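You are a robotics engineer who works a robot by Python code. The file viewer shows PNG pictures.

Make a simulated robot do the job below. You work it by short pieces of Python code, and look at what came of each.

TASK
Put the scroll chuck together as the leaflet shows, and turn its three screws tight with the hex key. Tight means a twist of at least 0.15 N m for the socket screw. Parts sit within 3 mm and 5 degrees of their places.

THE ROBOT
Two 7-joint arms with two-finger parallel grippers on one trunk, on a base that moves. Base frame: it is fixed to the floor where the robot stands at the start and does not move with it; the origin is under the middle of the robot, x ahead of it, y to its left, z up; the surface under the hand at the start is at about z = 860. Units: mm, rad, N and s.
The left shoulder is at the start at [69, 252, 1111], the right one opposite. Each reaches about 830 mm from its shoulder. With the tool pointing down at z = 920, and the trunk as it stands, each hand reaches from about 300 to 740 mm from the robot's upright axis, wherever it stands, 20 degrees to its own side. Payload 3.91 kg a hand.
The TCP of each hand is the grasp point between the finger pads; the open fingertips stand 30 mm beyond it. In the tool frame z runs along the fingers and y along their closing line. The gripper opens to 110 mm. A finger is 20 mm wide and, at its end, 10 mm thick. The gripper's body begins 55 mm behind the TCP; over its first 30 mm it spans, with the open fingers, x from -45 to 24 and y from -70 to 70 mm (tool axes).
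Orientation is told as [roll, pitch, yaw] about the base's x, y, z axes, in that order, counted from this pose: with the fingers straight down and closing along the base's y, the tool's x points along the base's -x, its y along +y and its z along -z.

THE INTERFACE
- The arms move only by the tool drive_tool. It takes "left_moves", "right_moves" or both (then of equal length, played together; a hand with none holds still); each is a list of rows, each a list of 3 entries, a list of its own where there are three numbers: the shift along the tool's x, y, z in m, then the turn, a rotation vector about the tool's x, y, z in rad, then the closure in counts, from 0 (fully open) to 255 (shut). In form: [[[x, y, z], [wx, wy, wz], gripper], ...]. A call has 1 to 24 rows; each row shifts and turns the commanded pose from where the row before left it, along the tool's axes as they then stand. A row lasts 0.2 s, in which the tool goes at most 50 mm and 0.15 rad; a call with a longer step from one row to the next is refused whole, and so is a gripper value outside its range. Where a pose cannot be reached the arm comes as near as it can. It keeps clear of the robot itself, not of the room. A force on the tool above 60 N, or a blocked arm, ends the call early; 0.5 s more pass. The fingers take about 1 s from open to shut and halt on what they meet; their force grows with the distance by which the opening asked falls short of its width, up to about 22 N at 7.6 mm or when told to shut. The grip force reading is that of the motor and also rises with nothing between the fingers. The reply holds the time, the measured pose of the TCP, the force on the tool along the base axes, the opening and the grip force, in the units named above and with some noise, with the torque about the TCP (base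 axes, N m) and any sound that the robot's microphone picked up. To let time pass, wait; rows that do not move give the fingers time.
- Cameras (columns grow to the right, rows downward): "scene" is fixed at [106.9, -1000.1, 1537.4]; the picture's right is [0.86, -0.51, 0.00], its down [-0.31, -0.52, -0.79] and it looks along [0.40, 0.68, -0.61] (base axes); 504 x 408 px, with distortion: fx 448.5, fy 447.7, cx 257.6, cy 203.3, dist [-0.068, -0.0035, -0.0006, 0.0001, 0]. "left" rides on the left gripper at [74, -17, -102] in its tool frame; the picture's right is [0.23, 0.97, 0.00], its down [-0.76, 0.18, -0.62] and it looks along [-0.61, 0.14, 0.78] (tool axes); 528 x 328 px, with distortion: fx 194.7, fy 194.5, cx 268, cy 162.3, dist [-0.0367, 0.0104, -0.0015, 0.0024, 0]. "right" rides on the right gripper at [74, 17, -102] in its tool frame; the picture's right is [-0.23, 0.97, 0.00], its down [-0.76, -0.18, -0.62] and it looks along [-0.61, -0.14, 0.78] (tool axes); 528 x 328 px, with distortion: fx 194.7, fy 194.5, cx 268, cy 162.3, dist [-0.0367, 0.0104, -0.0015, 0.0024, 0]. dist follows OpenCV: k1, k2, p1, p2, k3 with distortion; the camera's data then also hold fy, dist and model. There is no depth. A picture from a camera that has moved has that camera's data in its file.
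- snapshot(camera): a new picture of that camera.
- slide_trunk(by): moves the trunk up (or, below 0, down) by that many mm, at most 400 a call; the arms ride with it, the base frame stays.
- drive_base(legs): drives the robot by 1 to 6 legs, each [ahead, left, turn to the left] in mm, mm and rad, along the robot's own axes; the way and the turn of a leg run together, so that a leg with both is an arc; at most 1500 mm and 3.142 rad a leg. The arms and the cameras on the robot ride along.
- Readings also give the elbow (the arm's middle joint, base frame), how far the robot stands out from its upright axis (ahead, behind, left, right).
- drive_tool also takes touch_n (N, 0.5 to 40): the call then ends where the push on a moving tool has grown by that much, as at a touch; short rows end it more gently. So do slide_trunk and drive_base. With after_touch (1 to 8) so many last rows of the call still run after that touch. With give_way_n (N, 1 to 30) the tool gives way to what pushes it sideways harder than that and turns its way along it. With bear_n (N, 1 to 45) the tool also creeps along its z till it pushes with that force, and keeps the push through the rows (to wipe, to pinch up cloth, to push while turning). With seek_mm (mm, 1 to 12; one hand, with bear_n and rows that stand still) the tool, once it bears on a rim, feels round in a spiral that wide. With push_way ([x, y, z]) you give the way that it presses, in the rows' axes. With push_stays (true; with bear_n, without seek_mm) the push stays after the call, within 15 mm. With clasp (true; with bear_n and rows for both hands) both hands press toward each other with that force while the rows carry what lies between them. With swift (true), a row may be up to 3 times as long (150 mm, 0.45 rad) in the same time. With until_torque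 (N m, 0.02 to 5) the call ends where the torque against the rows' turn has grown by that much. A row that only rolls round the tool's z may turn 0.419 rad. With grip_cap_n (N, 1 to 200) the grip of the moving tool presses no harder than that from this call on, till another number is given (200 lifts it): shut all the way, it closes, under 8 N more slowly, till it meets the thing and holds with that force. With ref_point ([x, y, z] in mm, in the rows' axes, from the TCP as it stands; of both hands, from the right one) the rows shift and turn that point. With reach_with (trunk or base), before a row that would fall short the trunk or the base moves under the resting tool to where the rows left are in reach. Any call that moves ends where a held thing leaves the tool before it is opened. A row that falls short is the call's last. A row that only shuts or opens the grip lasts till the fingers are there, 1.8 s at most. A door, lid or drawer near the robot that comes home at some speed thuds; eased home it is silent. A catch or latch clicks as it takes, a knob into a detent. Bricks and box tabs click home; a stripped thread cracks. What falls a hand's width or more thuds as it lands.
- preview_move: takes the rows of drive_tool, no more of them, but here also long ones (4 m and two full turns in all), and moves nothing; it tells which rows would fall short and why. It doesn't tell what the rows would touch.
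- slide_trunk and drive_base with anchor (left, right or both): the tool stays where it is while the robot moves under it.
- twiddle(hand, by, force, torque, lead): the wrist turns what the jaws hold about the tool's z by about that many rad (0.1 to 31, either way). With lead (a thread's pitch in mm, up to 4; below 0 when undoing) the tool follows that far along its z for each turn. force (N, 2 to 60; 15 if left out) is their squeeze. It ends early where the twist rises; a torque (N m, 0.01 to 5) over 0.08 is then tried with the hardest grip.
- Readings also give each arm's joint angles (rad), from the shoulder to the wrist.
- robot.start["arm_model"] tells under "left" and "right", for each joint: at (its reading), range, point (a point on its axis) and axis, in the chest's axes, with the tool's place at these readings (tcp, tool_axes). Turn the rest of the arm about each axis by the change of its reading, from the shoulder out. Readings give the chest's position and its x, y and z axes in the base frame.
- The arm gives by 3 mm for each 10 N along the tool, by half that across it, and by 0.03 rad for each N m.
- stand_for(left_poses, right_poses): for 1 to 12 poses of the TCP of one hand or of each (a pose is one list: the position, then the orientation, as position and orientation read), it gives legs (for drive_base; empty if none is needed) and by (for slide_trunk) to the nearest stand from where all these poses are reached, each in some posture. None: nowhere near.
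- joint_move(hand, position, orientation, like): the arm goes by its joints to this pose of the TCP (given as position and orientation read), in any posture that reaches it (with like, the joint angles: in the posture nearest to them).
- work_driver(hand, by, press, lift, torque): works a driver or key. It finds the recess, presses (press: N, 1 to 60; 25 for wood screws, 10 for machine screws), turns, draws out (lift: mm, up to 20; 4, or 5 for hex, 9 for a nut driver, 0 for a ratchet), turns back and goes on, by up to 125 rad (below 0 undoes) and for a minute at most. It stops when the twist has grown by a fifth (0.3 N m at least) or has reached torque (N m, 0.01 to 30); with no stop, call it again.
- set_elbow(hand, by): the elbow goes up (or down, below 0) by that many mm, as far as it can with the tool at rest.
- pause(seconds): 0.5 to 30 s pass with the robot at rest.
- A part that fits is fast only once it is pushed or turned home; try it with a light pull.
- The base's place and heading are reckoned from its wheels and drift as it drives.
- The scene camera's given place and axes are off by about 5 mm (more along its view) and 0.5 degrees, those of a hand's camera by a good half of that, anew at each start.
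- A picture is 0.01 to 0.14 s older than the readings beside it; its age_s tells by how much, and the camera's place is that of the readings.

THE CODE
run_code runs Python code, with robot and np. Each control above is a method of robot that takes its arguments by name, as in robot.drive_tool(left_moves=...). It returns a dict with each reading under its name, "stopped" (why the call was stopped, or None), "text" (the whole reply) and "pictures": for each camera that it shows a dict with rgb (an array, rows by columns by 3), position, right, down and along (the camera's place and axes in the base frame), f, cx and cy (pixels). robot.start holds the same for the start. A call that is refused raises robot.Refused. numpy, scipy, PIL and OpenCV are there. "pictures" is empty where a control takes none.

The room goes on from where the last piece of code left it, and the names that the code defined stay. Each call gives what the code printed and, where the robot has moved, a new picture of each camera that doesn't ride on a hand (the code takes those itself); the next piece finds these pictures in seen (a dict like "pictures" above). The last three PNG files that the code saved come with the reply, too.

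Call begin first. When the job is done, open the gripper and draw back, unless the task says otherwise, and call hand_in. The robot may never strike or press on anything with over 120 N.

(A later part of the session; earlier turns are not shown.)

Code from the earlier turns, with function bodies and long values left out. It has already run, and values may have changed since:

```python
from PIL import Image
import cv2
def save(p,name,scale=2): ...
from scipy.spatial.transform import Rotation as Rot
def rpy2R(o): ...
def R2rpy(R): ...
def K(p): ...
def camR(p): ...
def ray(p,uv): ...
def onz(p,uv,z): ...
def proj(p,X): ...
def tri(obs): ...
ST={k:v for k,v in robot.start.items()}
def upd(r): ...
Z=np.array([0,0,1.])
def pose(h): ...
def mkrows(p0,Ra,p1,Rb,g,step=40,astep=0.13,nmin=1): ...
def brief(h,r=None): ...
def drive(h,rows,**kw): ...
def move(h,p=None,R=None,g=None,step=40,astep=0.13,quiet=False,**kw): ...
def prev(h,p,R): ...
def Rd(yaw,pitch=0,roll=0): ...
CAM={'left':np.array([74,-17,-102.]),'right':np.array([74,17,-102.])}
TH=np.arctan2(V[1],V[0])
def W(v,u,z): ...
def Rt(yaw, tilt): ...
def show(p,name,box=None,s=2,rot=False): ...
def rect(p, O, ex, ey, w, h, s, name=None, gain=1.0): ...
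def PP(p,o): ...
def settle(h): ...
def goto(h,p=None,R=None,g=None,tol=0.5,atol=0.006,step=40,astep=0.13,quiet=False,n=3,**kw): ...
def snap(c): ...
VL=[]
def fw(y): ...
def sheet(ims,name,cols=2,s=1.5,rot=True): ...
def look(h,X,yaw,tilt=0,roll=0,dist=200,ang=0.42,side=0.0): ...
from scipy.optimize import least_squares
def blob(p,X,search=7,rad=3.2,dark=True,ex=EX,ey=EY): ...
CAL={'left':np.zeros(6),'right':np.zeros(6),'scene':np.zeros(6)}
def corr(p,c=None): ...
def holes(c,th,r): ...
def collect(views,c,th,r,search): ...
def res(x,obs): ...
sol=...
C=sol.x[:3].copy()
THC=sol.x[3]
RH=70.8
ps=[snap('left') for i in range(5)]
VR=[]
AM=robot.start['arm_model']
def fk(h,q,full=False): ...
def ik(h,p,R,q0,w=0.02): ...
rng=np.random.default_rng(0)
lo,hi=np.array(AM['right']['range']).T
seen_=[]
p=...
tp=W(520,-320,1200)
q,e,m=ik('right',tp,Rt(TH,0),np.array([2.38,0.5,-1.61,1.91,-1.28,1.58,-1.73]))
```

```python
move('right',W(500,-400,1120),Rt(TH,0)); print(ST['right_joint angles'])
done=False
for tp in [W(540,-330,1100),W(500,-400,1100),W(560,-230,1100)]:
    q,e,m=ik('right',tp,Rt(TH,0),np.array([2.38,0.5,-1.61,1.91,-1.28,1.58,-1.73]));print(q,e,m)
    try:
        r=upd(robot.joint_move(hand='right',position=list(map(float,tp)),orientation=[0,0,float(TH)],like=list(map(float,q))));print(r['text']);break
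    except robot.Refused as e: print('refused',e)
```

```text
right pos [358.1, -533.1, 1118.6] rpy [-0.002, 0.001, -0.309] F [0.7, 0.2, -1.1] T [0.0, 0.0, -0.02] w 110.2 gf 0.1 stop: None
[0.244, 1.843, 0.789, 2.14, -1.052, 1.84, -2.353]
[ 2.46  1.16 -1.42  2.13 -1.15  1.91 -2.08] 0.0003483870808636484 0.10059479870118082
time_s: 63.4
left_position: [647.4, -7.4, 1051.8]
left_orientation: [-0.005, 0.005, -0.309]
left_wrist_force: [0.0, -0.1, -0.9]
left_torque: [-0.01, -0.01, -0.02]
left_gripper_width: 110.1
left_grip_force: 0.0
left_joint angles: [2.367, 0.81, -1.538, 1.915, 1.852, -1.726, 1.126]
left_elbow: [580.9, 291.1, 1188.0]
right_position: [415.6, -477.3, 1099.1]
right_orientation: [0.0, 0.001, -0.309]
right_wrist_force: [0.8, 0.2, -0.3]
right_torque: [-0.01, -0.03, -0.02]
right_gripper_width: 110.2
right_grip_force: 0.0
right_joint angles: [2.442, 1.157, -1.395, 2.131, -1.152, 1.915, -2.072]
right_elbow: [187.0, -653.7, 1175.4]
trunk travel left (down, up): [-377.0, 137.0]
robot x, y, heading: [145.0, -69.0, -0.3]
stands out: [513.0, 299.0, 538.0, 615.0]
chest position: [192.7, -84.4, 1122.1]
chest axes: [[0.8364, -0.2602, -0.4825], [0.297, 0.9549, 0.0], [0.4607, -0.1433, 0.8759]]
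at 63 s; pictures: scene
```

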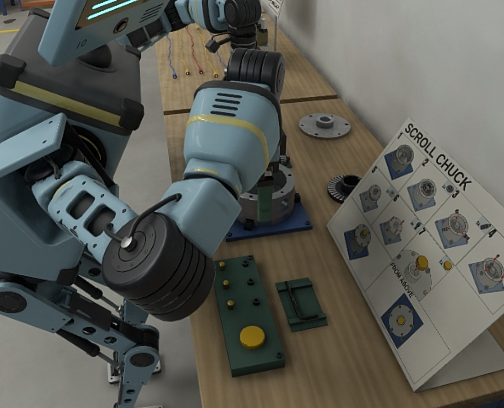

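```python
def rest(t=0.5): return upd(robot.pause(seconds=t))
VR=[]
move('right',W(560,-180,1080),Rt(TH,0))
for a in [dict(yaw=TH,dist=210),dict(yaw=TH+0.8,dist=200),dict(yaw=TH+0.3,roll=-0.4,dist=230),dict(yaw=TH,tilt=0.45,dist=220),dict(yaw=TH,tilt=-0.35,dist=220),dict(yaw=TH-0.7,dist=200),dict(yaw=TH-1.5,dist=200),dict(yaw=TH-0.3,roll=0.3,dist=230),dict(yaw=TH+0.5,dist=290),dict(yaw=TH+0.4,dist=195,ang=0.45)]:
    tp,R=look('right',C,side=-0.08,**a)
    assert tp[2]>1005
    r=prev('right',tp,R)
    if 'every row' not in r['text']: continue
    move('right',tp,R,quiet=True); rest(0.7); VR.append(snap('right')); p=VR[-1]; print(ST['right_joint angles'],p['tR'].T@(p['position']-p['tp']))
sheet([p['rgb'] for p in VR],'a.png',cols=3,s=1,rot=False)
```

```text
right pos [476.6, -338.3, 1080.1] rpy [-0.002, 0.001, -0.311] F [-0.3, -0.6, 0.6] T [-0.02, 0.03, 0.01] w 110.2 gf 0.1 stop: None
every row is in reach
[2.368, 0.504, -1.543, 1.936, -1.272, 1.635, -1.696] [  74.08   16.33 -101.85]
every row is in reach
[2.267, 0.513, -1.478, 1.925, -1.346, 1.684, -2.501] [  74.72   18.45 -102.78]
every row is in reach
[2.183, 0.794, -1.368, 1.974, -1.145, 1.471, -2.211] [  74.71   17.56 -101.38]
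every row is in reach
[2.409, 0.508, -1.564, 2.365, -1.67, 1.609, -1.281] [  74.72   17.85 -101.25]
every row is in reach
[2.25, 0.398, -1.503, 1.569, -1.072, 1.827, -1.885] [  74.19   17.42 -101.95]
every row is in reach
[2.403, 0.483, -1.618, 1.915, -1.265, 1.576, -1.011] [  75.41   16.78 -101.41]
every row is in reach
[2.459, 0.466, -1.702, 1.897, -1.227, 1.511, -0.239] [  72.66   16.97 -102.44]
every row is in reach
[2.512, 0.215, -1.726, 1.674, -1.108, 1.772, -1.426] [  74.56   16.8  -101.23]
every row is in reach
[2.494, 0.541, -1.459, 1.958, -1.114, 1.73, -2.161] [  72.89   16.84 -103.01]
every row is in reach
[2.342, 0.515, -1.576, 1.953, -1.304, 1.6, -2.094] [  73.68   17.96 -100.41]
at 89 s; pictures: scene, a.png
```

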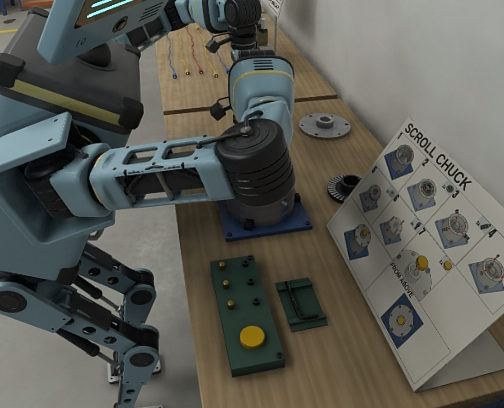

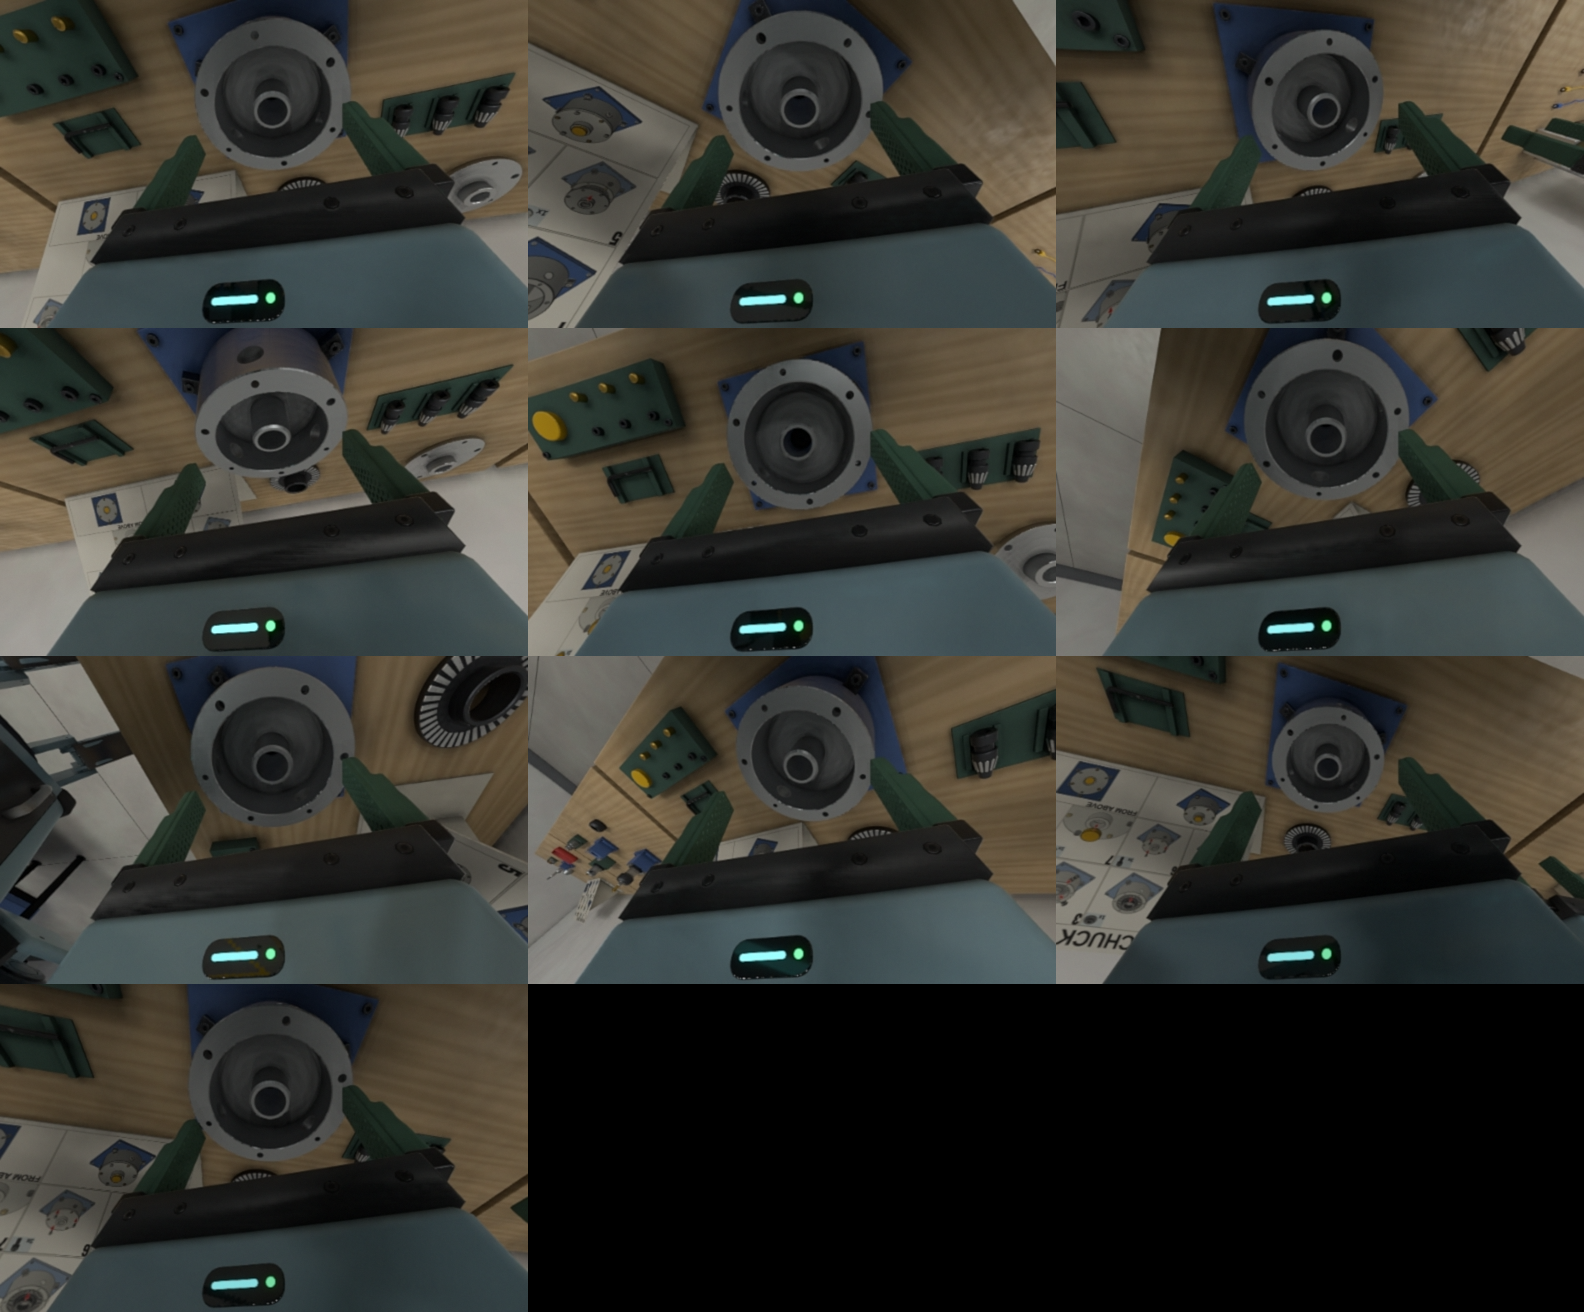

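```python
obsL=collect(VL,C,THC,RH,3); obsR=collect(VR,C,THC,RH,6); obs=obsL+[(p,k,uv,i+10) for p,k,uv,i in obsR]
XS=np.r_[1,1,1,.01,1,1,1,1,1,.01,.01,.01,1,1,1,.01,.01,.01]
def fit(obs):
    sol=least_squares(res,np.r_[C,THC,RH,RH,CAL['left'],np.zeros(6)],args=(obs,),loss='soft_l1',f_scale=0.5,x_scale=XS)
    print(np.round(sol.x,4).tolist(),sol.cost)
    rr=res(sol.x,obs)[:-12].reshape(-1,2)
    for i in range(20):
        m=[j for j,o in enumerate(obs) if o[3]==i]; print(i,len(m),rr[m].mean(0),rr[m].std(0))
    return sol
sol=fit(obs)
MOUNT={}
for h,VV in (('left',VL),('right',VR)):
    Rm=Rot.from_matrix([p['tR'].T@camR(p) for p in VV]); MOUNT[h]=Rm.mean().as_matrix()
    print(h,np.round((Rm*Rm.mean().inv()).as_rotvec().std(0),4).tolist())
def fromtool(p):
    q=dict(p); q['position']=p['tp']+p['tR']@CAM[p['h']]; q['right'],q['down'],q['along']=(p['tR']@MOUNT[p['h']]).T; return q
sol2=fit([(fromtool(p),k,uv,i) for p,k,uv,i in obs])
```

```text
[539.2672, -281.3492, 947.5825, -0.2992, 70.6433, 70.7487, 0.9955, 0.8456, -1.5888, -0.0047, 0.0033, -0.0049, -0.8967, 1.2867, -1.5172, -0.0042, 0.0065, -0.0055] 14.630718878449505
0 6 [ 0.08 -0.05] [0.12 0.13]
1 6 [ 0.31 -0.02] [0.07 0.18]
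2 6 [-0.07  0.36] [0.2  0.19]
3 6 [-0.16 -0.18] [0.35 0.2 ]
4 6 [-0.56  0.18] [0.22 0.17]
5 5 [0.47 0.14] [0.21 0.13]
6 6 [-0.33 -0.28] [0.11 0.06]
7 6 [-0.2  -0.76] [0.03 0.11]
8 6 [0.08 0.24] [0.06 0.08]
9 5 [0.59 0.2 ] [0.12 0.21]
10 6 [ 0.55 -0.7 ] [0.11 0.21]
11 5 [-0.14  0.63] [0.13 0.32]
12 6 [-0.29  0.75] [0.05 0.13]
13 6 [-0.05 -0.54] [0.21 0.22]
14 6 [-0.34 -0.5 ] [0.21 0.11]
15 6 [-0.01  0.33] [0.17 0.24]
16 5 [-0.12 -0.28] [0.17 0.2 ]
17 6 [-0.17  0.38] [0.06 0.14]
18 6 [0.3  0.03] [0.18 0.14]
19 6 [0.44 0.03] [0.22 0.11]
left [0.001, 0.0011, 0.0008]
right [0.0007, 0.0018, 0.0011]
[540.0813, -281.4395, 947.7349, -0.299, 71.3703, 71.4123, 0.3061, 1.5904, -3.926, -0.0079, 0.0075, -0.004, 0.7441, 1.2394, -3.3158, -0.007, 0.0018, -0.0082] 20.481601410074084
0 6 [-0.14  0.72] [0.13 0.22]
1 6 [0.07 0.  ] [0.09 0.1 ]
2 6 [ 0.36 -0.08] [0.09 0.15]
3 6 [ 0.07 -0.12] [0.2 0.1]
4 6 [-0.34  0.15] [0.11 0.22]
5 5 [-1.09 -0.72] [0.22 0.16]
6 6 [ 0.29 -0.37] [0.18 0.17]
7 6 [-0.08  0.35] [0.15 0.06]
8 6 [0.24 0.22] [0.33 0.24]
9 5 [ 0.11 -0.2 ] [0.08 0.13]
10 6 [-0.09  0.07] [0.14 0.1 ]
11 5 [-0.04  0.98] [0.21 0.13]
12 6 [-0.55 -0.32] [0.21 0.15]
13 6 [ 0.86 -0.79] [0.2 0.2]
14 6 [-0.16 -0.04] [0.23 0.17]
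15 6 [-0.34 -0.45] [0.11 0.08]
16 5 [0.23 0.8 ] [0.14 0.4 ]
17 6 [-0.42 -0.06] [0.07 0.17]
18 6 [0.22 0.96] [0.32 0.11]
19 6 [ 0.95 -0.14] [0.21 0.31]
at 89 s; pictures: none, as the robot has not moved
```

```python
def mix(p,w=0.4):
    t=fromtool(p); q=dict(p); q['position']=(1-w)*p['position']+w*t['position']
    Rm=Rot.from_matrix([camR(p),camR(t)]).mean(weights=[1-w,w]).as_matrix(); q['right'],q['down'],q['along']=Rm.T; return q
for w in (0.3,0.5):
    o2=[(mix(p,w),k,uv,i) for p,k,uv,i in obs]
    s=least_squares(res,np.r_[C,THC,RH,RH,CAL['left'],np.zeros(6)],args=(o2,),loss='soft_l1',f_scale=0.5,x_scale=XS); print(w,np.round(s.x,4).tolist(),s.cost)
o2=[(mix(p,0.4),k,uv,i) for p,k,uv,i in obs]
s=least_squares(res,np.r_[C,THC,RH,RH,CAL['left'],np.zeros(6)],args=(o2,),loss='soft_l1',f_scale=0.5,x_scale=XS); print(np.round(s.x,4).tolist(),s.cost)
CAL['left']=s.x[6:12];CAL['right']=s.x[12:18];C=s.x[:3].copy();THC=s.x[3];RH=s.x[4:6].mean()
TH=THC;V=fw(TH);U=fw(TH+np.pi/2)
def vu(X): return np.array([X@V,X@U,X[2]])
print(vu(C))
def pic(h,wait=0.5):
    if wait: rest(wait)
    return corr(mix(snap(h)))
VLc=[corr(mix(p)) for p in VL];VRc=[corr(mix(p)) for p in VR]
def top(p,c,half,s,name=None,gain=1.5,grid=None):
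    c=np.array(c,float); im=rect(p,c+V*half+U*half,-U,-V,2*half,2*half,s,None,gain)
    if grid:
        im=im.copy(); cv,cu,_=vu(c)
        for g in np.arange(np.ceil((cu-half)/grid)*grid,cu+half,grid):
            x=int((cu+half-g)*s); cv2.line(im,(x,0),(x,8),(255,0,0),1); cv2.putText(im,'%d'%g,(x-12,20),0,0.4,(255,255,0),1)
        for g in np.arange(np.ceil((cv-half)/grid)*grid,cv+half,grid):
            y=int((cv+half-g)*s); cv2.line(im,(0,y),(8,y),(255,0,0),1); cv2.putText(im,'%d'%g,(10,y+4),0,0.4,(255,255,0),1)
    if name: Image.fromarray(im).save(name)
    return im
VT=[]
move('right',W(540,-300,1060),Rt(TH,0))
for a in [dict(yaw=TH,dist=200),dict(yaw=TH-1.2,dist=190),dict(yaw=TH+0.6,tilt=0.3,dist=210)]:
    tp,R=look('right',W(490,-370,890),side=-0.08,**a); print(tp)
    r=prev('right',tp,R)
    if 'every row' not in r['text']: continue
    move('right',tp,R); VT.append(pic('right'))
sheet([p['rgb'] for p in VT],'a.png',rot=True)
```

```text
0.3 [539.5335, -281.3763, 947.5956, -0.2998, 70.8319, 70.919, 0.8082, 0.9941, -2.1479, -0.0059, 0.0043, -0.004, -0.3312, 1.0298, -1.8848, -0.006, 0.0047, -0.0058] 10.821688442420372
0.5 [539.697, -281.3912, 947.611, -0.2999, 71.0147, 71.0826, 0.6635, 1.1465, -2.7204, -0.0065, 0.0051, -0.0037, 0.0098, 0.9875, -2.3383, -0.0068, 0.0037, -0.0063] 11.034465585035713
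[539.6169, -281.3836, 947.6024, -0.2999, 70.9233, 71.0015, 0.732, 1.0702, -2.4345, -0.0062, 0.0047, -0.0038, -0.1549, 0.9973, -2.1063, -0.0065, 0.0042, -0.0061] 10.640689841141809
[ 598.66 -109.41  947.6 ]
right pos [427.8, -445.0, 1057.2] rpy [0.006, 0.005, -0.301] F [0.1, 0.0, 0.2] T [0.0, 0.01, -0.02] w 110.2 gf 0.0 stop: None
[ 351.56 -497.06  970.03]
every row is in reach
right pos [354.2, -499.9, 970.5] rpy [0.001, -0.001, -0.298] F [0.4, -0.5, 0.1] T [0.01, 0.02, 0.01] w 110.2 gf 0.1 stop: None
[ 356.79 -495.15  960.93]
every row is in reach
right pos [356.6, -492.9, 960.7] rpy [-0.003, -0.001, -1.497] F [-0.1, 0.3, 0.7] T [-0.02, -0.01, 0.0] w 110.2 gf 0.0 stop: None
[ 323.36 -509.44  971.8 ]
right hand would fall short: row 3, 4, 5, 6, 7 (row 3: joint 4 at its end (1 is at the shoulder); short by 6.0 mm and 0.244 rad; the last pose is in reach with the trunk moved by -100.0 mm; with reach_with the robot looks for a place from which the rows are in reach)
at 94 s; pictures: scene, a.png
```

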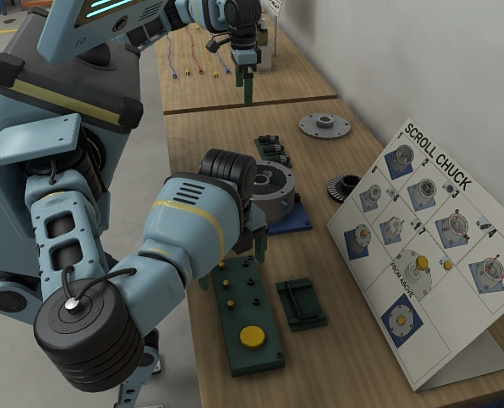

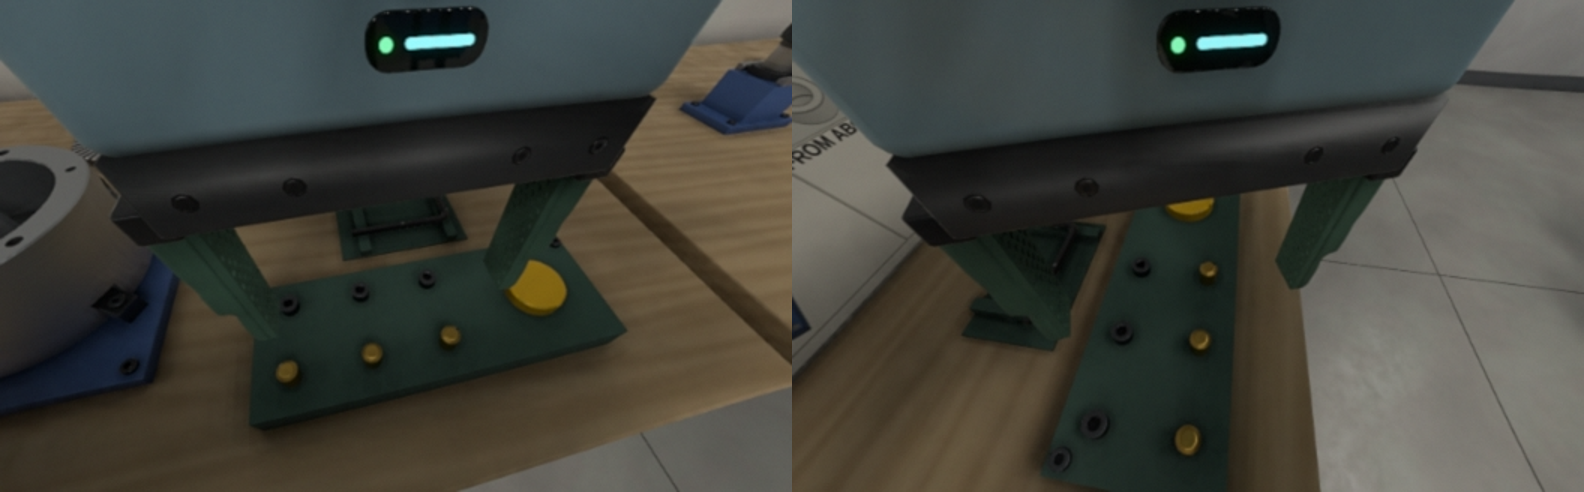

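```python
move('right',W(500,-400,1050),Rt(TH,0))
VP=[]
for a in [dict(yaw=TH,dist=170,ang=0.5),dict(yaw=TH-1.2,dist=170,ang=0.5),dict(yaw=TH+1.2,dist=170,ang=0.5)]:
    tp,R=look('left',W(690,130,875),side=0.08,**a); print(tp)
    r=prev('left',tp+Z*10,R)
    if 'every row' not in r['text']: continue
    move('left',tp+Z*10,R); VP.append(pic('left'))
sheet([p['rgb'] for p in VP],'a.png',rot=True)
sheet([top(p,W(690,130,875),90,4,grid=20) for p in VP],'b.png',rot=False,s=1)
```

```text
right pos [358.0, -530.4, 1049.6] rpy [-0.001, -0.001, -0.3] F [-0.6, 0.6, 0.2] T [0.01, 0.01, 0.0] w 110.2 gf 0.0 stop: None
[691.7  -74.24 921.71]
every row is in reach
left pos [689.5, -77.4, 932.5] rpy [0.002, -0.002, -0.298] F [0.8, 0.4, 0.3] T [0.02, -0.01, -0.02] w 110.1 gf 0.0 stop: None
[700.5  -72.17 921.71]
every row is in reach
left pos [700.5, -70.6, 929.0] rpy [-0.002, -0.003, -1.502] F [0.5, -0.1, -0.9] T [0.03, 0.0, 0.03] w 110.1 gf 0.0 stop: None
[690.43 -83.19 921.71]
every row is in reach
left pos [691.4, -81.9, 930.7] rpy [-0.002, 0.0, 0.905] F [-0.6, -0.7, -0.3] T [-0.01, 0.02, -0.04] w 110.1 gf 0.1 stop: None
at 106 s; pictures: scene, a.png, b.png
```

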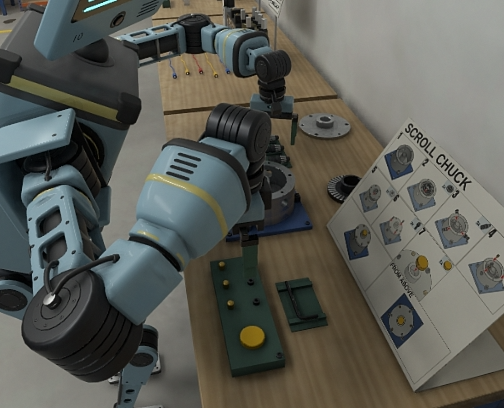

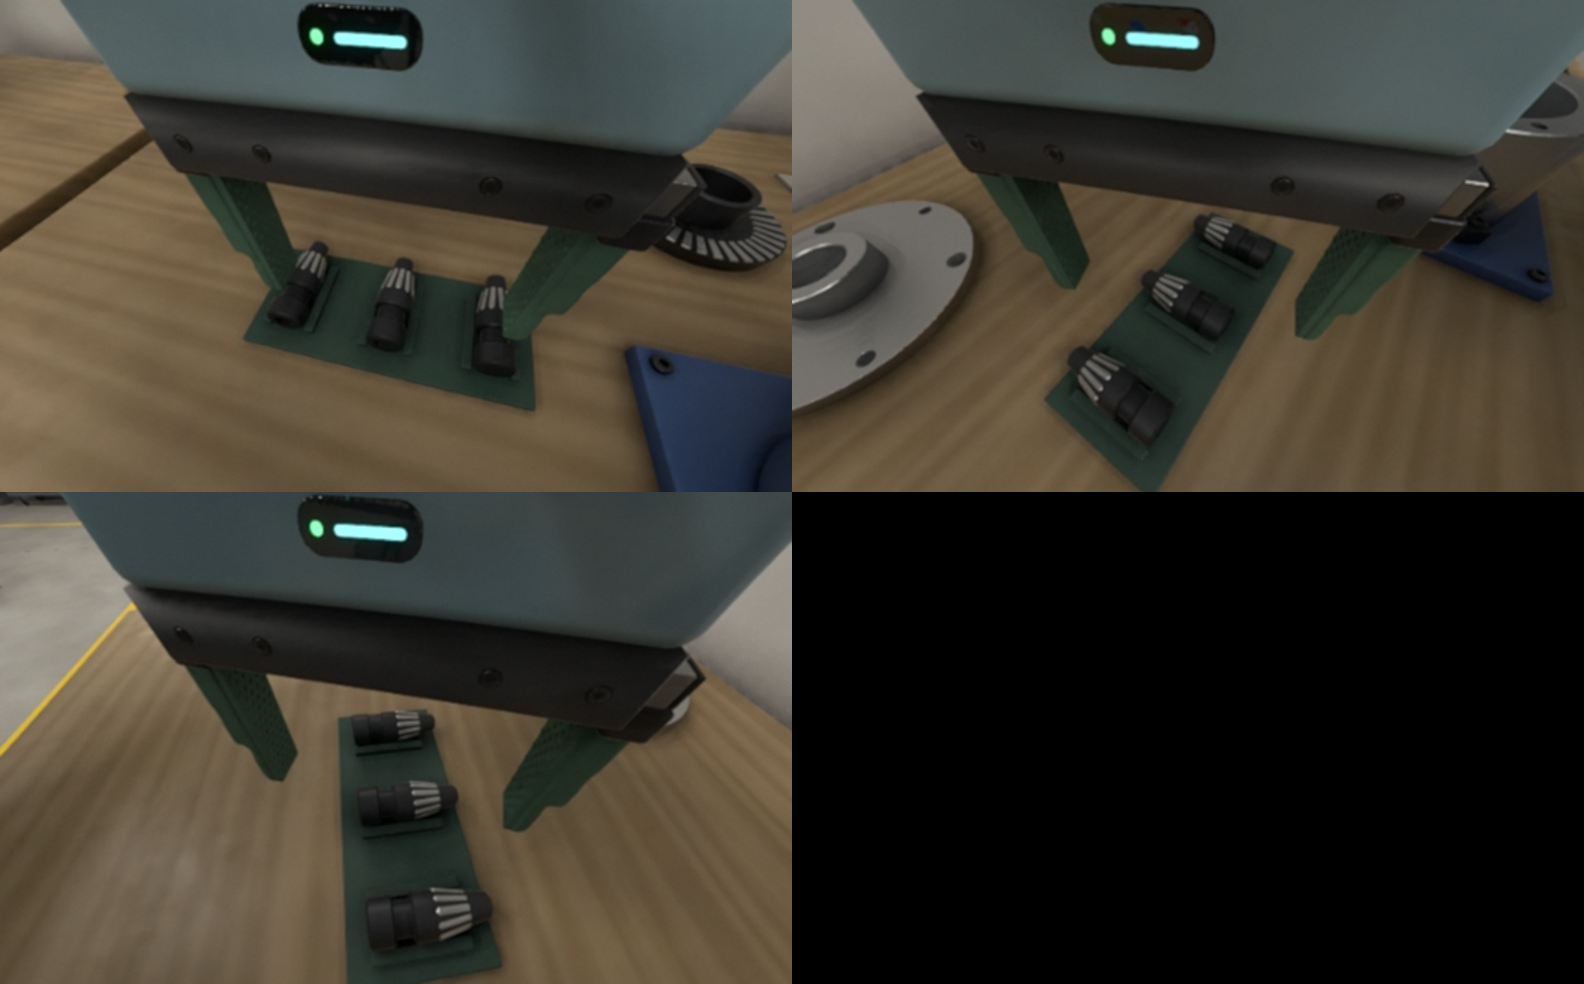

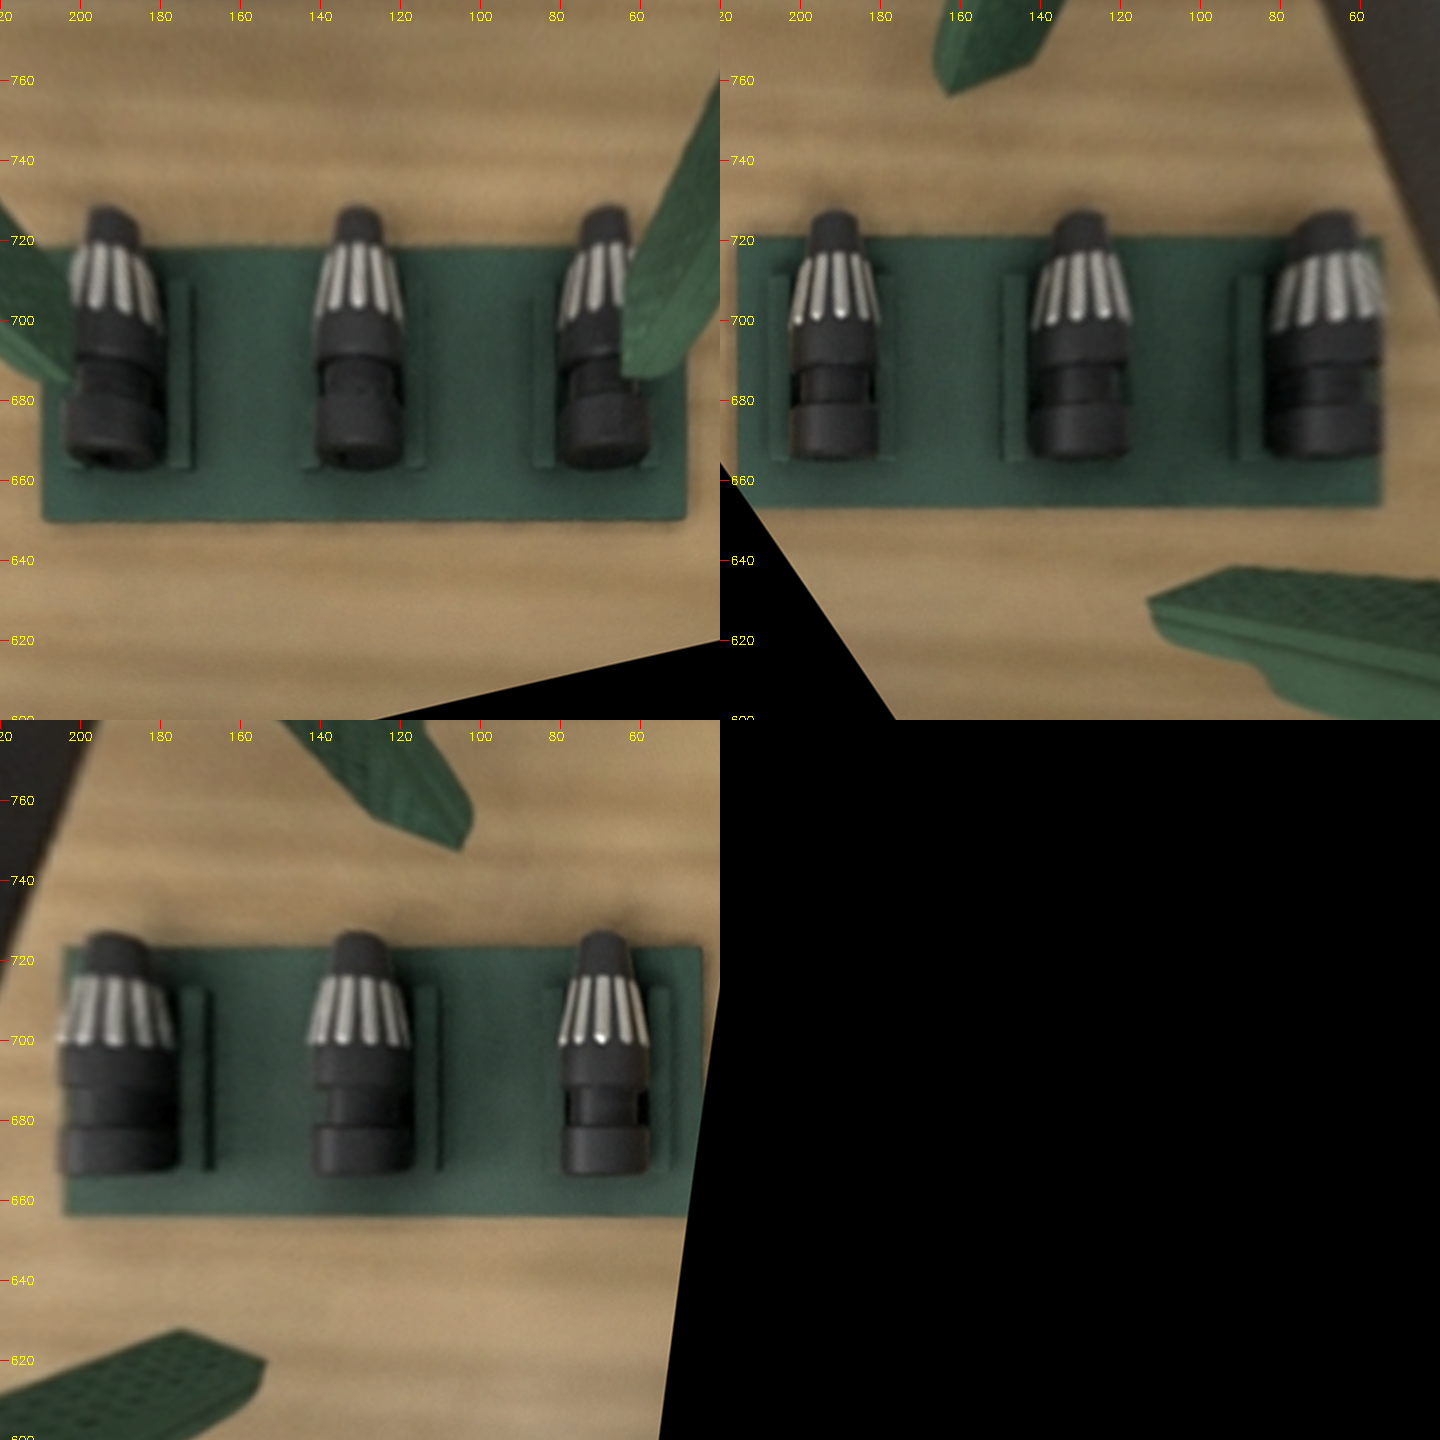

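```python
move('left',W(700,100,1020),Rt(TH-0.3,0))
VS=[]
for a in [dict(yaw=TH-0.5,dist=230,ang=0.42),dict(yaw=TH-1.5,dist=220,ang=0.5),dict(yaw=TH-0.9,tilt=0.5,dist=220,ang=0.5)]:
    tp,R=look('left',W(820,-70,885),side=0.0,**a); print(vu(tp))
    r=prev('left',tp,R)
    if 'every row' not in r['text']: continue
    move('left',tp,R); VS.append(pic('left'))
sheet([p['rgb'] for p in VS],'a.png',rot=True)
sheet([top(p,W(820,-70,885),90,4,grid=20) for p in VS],'b.png',rot=False,s=1)
```

```text
left pos [698.5, -112.7, 1021.2] rpy [0.0, -0.002, -0.604] F [-0.4, 0.8, -0.6] T [0.01, -0.02, 0.01] w 110.1 gf 0.1 stop: None
[810.79 -45.6  993.01]
left hand would fall short: row 2 (row 2: the arm is stretched; short by 11.0 mm and 0.017 rad; no clear posture reaches the last pose from here; it does with the base 100.0 mm ahead and 0.0 to the left; it does with the tool turned by [0.0, -0.524, 0.0] rad about the base axes; with reach_with the robot looks for a place from which the rows are in reach)
[834.73 -37.4  976.07]
left hand would fall short: row 4 (row 4: the arm is stretched; short by 26.0 mm and 0.157 rad; no clear posture reaches the last pose from here; it does with the base 100.0 mm ahead and 0.0 to the left; it does with the tool turned by [-0.122, -0.506, 0.0] rad about the base axes; with reach_with the robot looks for a place from which the rows are in reach)
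[789.01  -3.6  949.83]
every row is in reach
left pos [753.3, -236.8, 949.2] rpy [0.003, -0.499, -1.202] F [0.1, 0.3, -0.1] T [-0.05, 0.0, -0.02] w 110.1 gf 0.1 stop: None
at 111 s; pictures: scene, a.png, b.png
```

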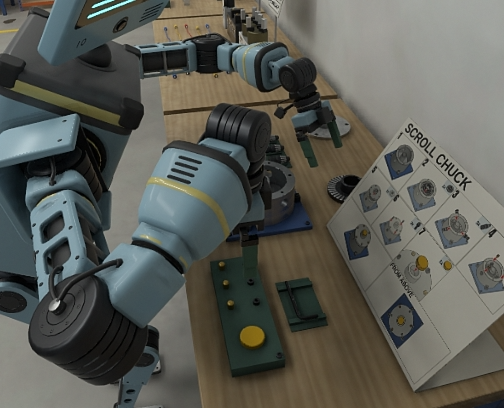

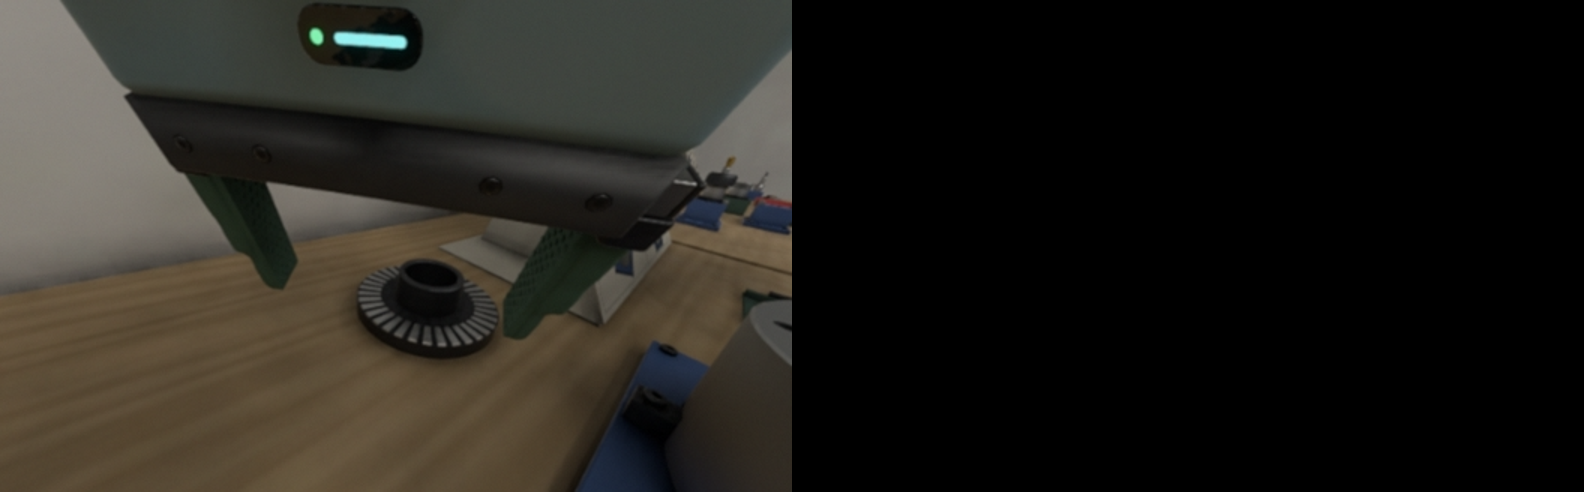

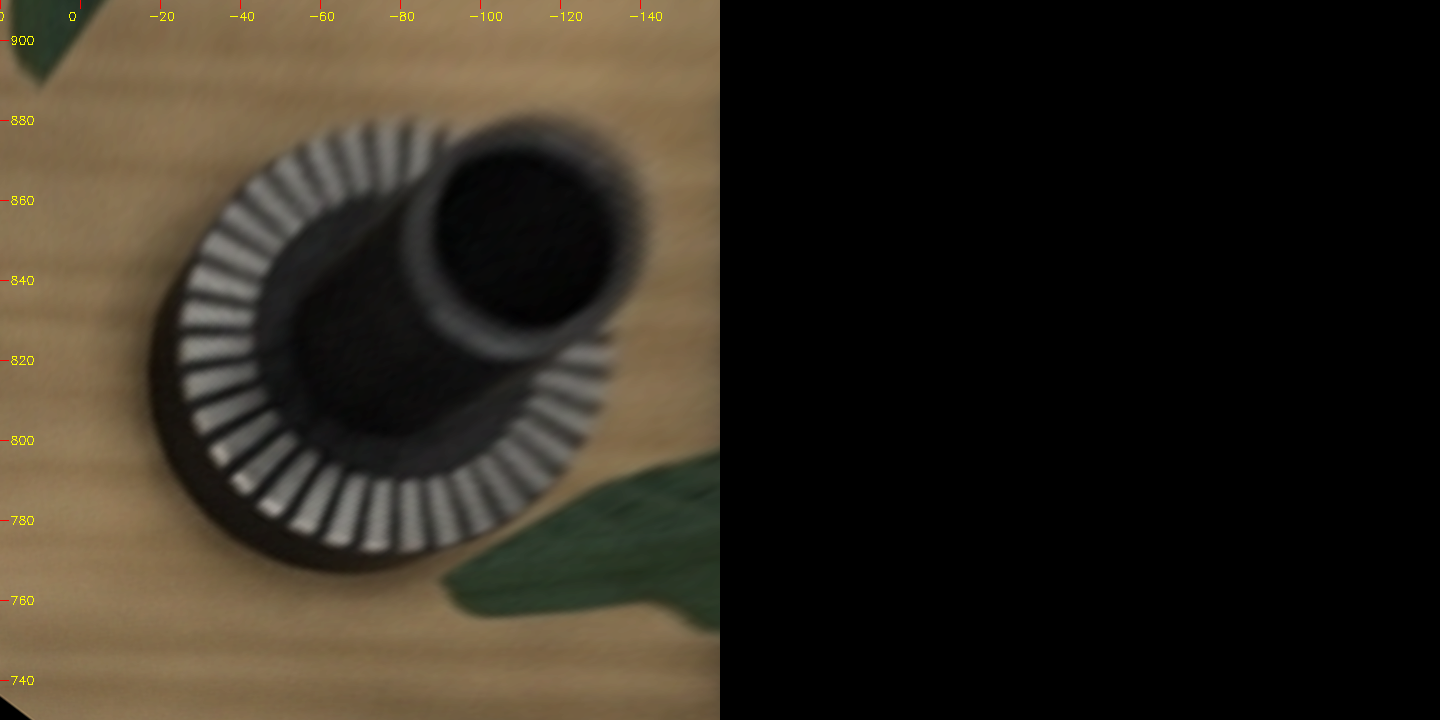

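```python
vs=[VLc[2],VRc[6],VLc[8],VS[0]]
sheet([top(p,W(822,-72,z),65,3,grid=20,gain=2) for z in (875,905) for p in vs],'a.png',cols=4,rot=False,s=1)
prev('left',W(822,-72,925),Rt(TH,0))
prev('left',W(822,-72,960),Rt(TH,0))
move('left',W(700,100,1020),Rt(TH-0.3,0))
prev('right',W(822,-72,960),Rt(TH,0))
prev('left',W(885,255,920),Rt(TH,0))
```

```text
left hand would fall short: row 4 (row 4: the arm is stretched; short by 14.0 mm and 0.175 rad; no clear posture reaches the last pose from here; it does with the base 100.0 mm ahead and 0.0 to the left; it does with the tool turned by [-0.157, -0.506, 0.0] rad about the base axes; with reach_with the robot looks for a place from which the rows are in reach)
left hand would fall short: row 4 (row 4: the arm is stretched; short by 13.0 mm and 0.175 rad; no clear posture reaches the last pose from here; it does with the base 100.0 mm ahead and 0.0 to the left; it does with the tool turned by [-0.157, -0.506, 0.0] rad about the base axes; with reach_with the robot looks for a place from which the rows are in reach)
left pos [697.5, -110.3, 1021.9] rpy [-0.003, 0.002, -0.6] F [-0.5, 1.3, 0.5] T [-0.01, 0.0, 0.0] w 110.1 gf 0.1 stop: None
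every row is in reach
left hand would fall short: row 3 (row 3: the arm is stretched; short by 23.0 mm and 0.017 rad; no clear posture reaches the last pose from here; it does with the base 100.0 mm ahead and 0.0 to the left; it does with the tool turned by [0.244, -0.471, 0.0] rad about the base axes; with reach_with the robot looks for a place from which the rows are in reach)
at 113 s; pictures: scene, a.png
```

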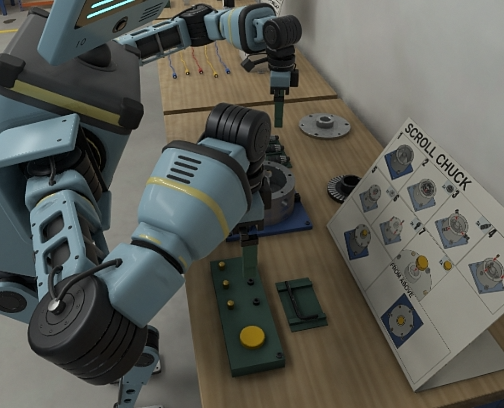

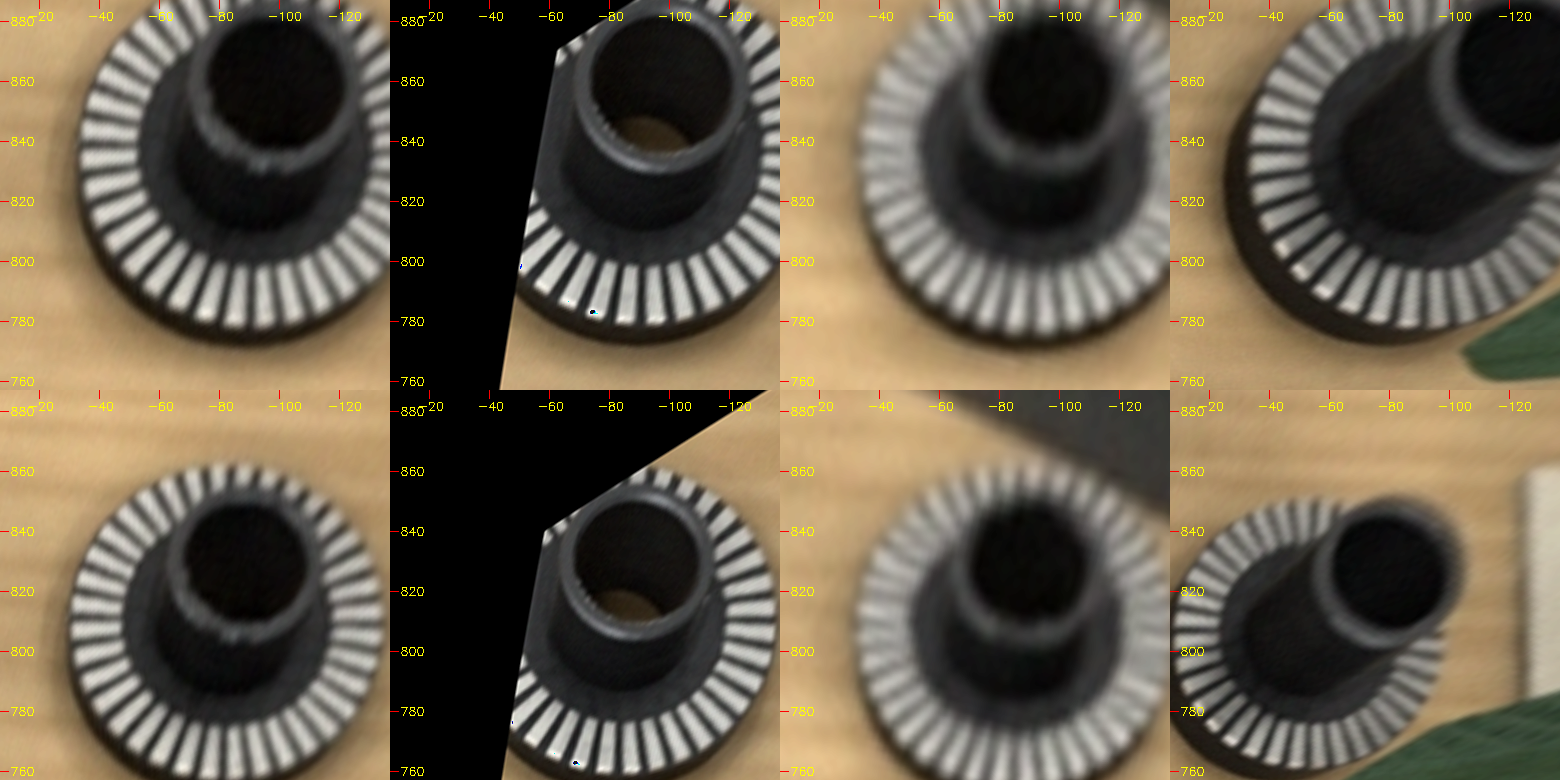

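```python
for z in (918,1000,1050):
    q,e,m=ik('right',W(835,-91,z),Rt(TH,0),np.array([2.368, 0.504, -1.543, 1.936, -1.272, 1.635, -1.696]))
    print(q,e,[vu(x) for x in fk('right',q,True)[2][3:]])
move('left',W(640,220,1060),Rt(TH,0))
move('right',W(600,-110,1060),Rt(TH,0))
prev('right',W(835,-91,1020),Rt(TH,0))
prev('right',W(835,-91,918),Rt(TH,0))
print(vu(np.array(ST['right_elbow'])))
```

```text
[ 2.08 -0.08 -1.62  0.47 -1.53  1.55 -2.6 ] 0.0017436554936576215 [array([ 555.62, -223.16, 1112.72]), array([ 655.37, -198.42, 1112.11]), array([ 834.62,  -91.1 , 1108.09]), array([ 834.72,  -91.05, 1052.99])]
[ 2.2  -0.13 -1.61  0.35 -1.48  1.67 -2.66] 0.004163976787649423 [array([ 549.59, -205.81, 1155.12]), array([ 649.84, -187.3 , 1168.17]), array([ 834.13,  -91.26, 1190.07]), array([ 834.34,  -91.18, 1134.97])]
[ 2.28 -0.19 -1.57  0.22 -1.49  1.73 -2.73] 0.03160206464129559 [array([ 540.58, -186.48, 1179.3 ]), array([ 640.59, -175.35, 1200.18]), array([ 828.52,  -92.98, 1239.72]), array([ 830.  ,  -92.51, 1184.65])]
left pos [677.3, 18.9, 1059.7] rpy [0.002, -0.001, -0.303] F [-0.4, -0.6, 0.1] T [-0.02, -0.03, 0.01] w 110.1 gf 0.0 stop: None
right pos [540.0, -280.7, 1059.7] rpy [0.0, -0.001, -0.295] F [-0.8, -0.1, 0.6] T [0.04, -0.03, -0.01] w 110.2 gf 0.0 stop: None
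every row is in reach
every row is in reach
[ 525.61 -401.97 1188.8 ]
at 116 s; pictures: scene
```

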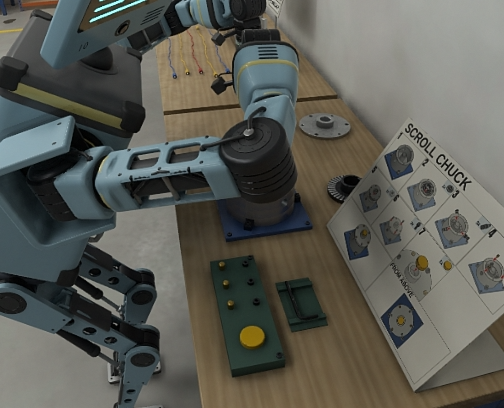

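```python
def cnt(w): return int(round(np.clip(255*(1-w/110),0,255)))
move('right',W(760,-91,1030),Rt(TH,0),g=cnt(80))
goto('right',W(833,-90,960),Rt(TH,0))
p=pic('right'); VS.append(p); print(ST['right_joint angles'])
show(p,'a.png',s=2,rot=True)
sheet([top(p,W(835,-91,z),65,5,grid=10,gain=2) for z in (875,900)],'b.png',cols=2,rot=False,s=1)
```

```text
right pos [697.9, -309.6, 1029.6] rpy [-0.002, -0.002, -0.304] F [0.3, 1.1, -0.7] T [-0.02, 0.0, -0.01] w 80.1 gf 0.1 stop: None
right pos [768.9, -332.1, 958.6] rpy [0.007, -0.002, -0.297] F [0.2, -0.6, 0.6] T [0.02, 0.03, -0.01] w 80.1 gf 0.0 stop: None
[2.138, -0.042, -1.555, 0.527, -1.546, 1.623, -2.574]
at 122 s; pictures: scene, a.png, b.png
```

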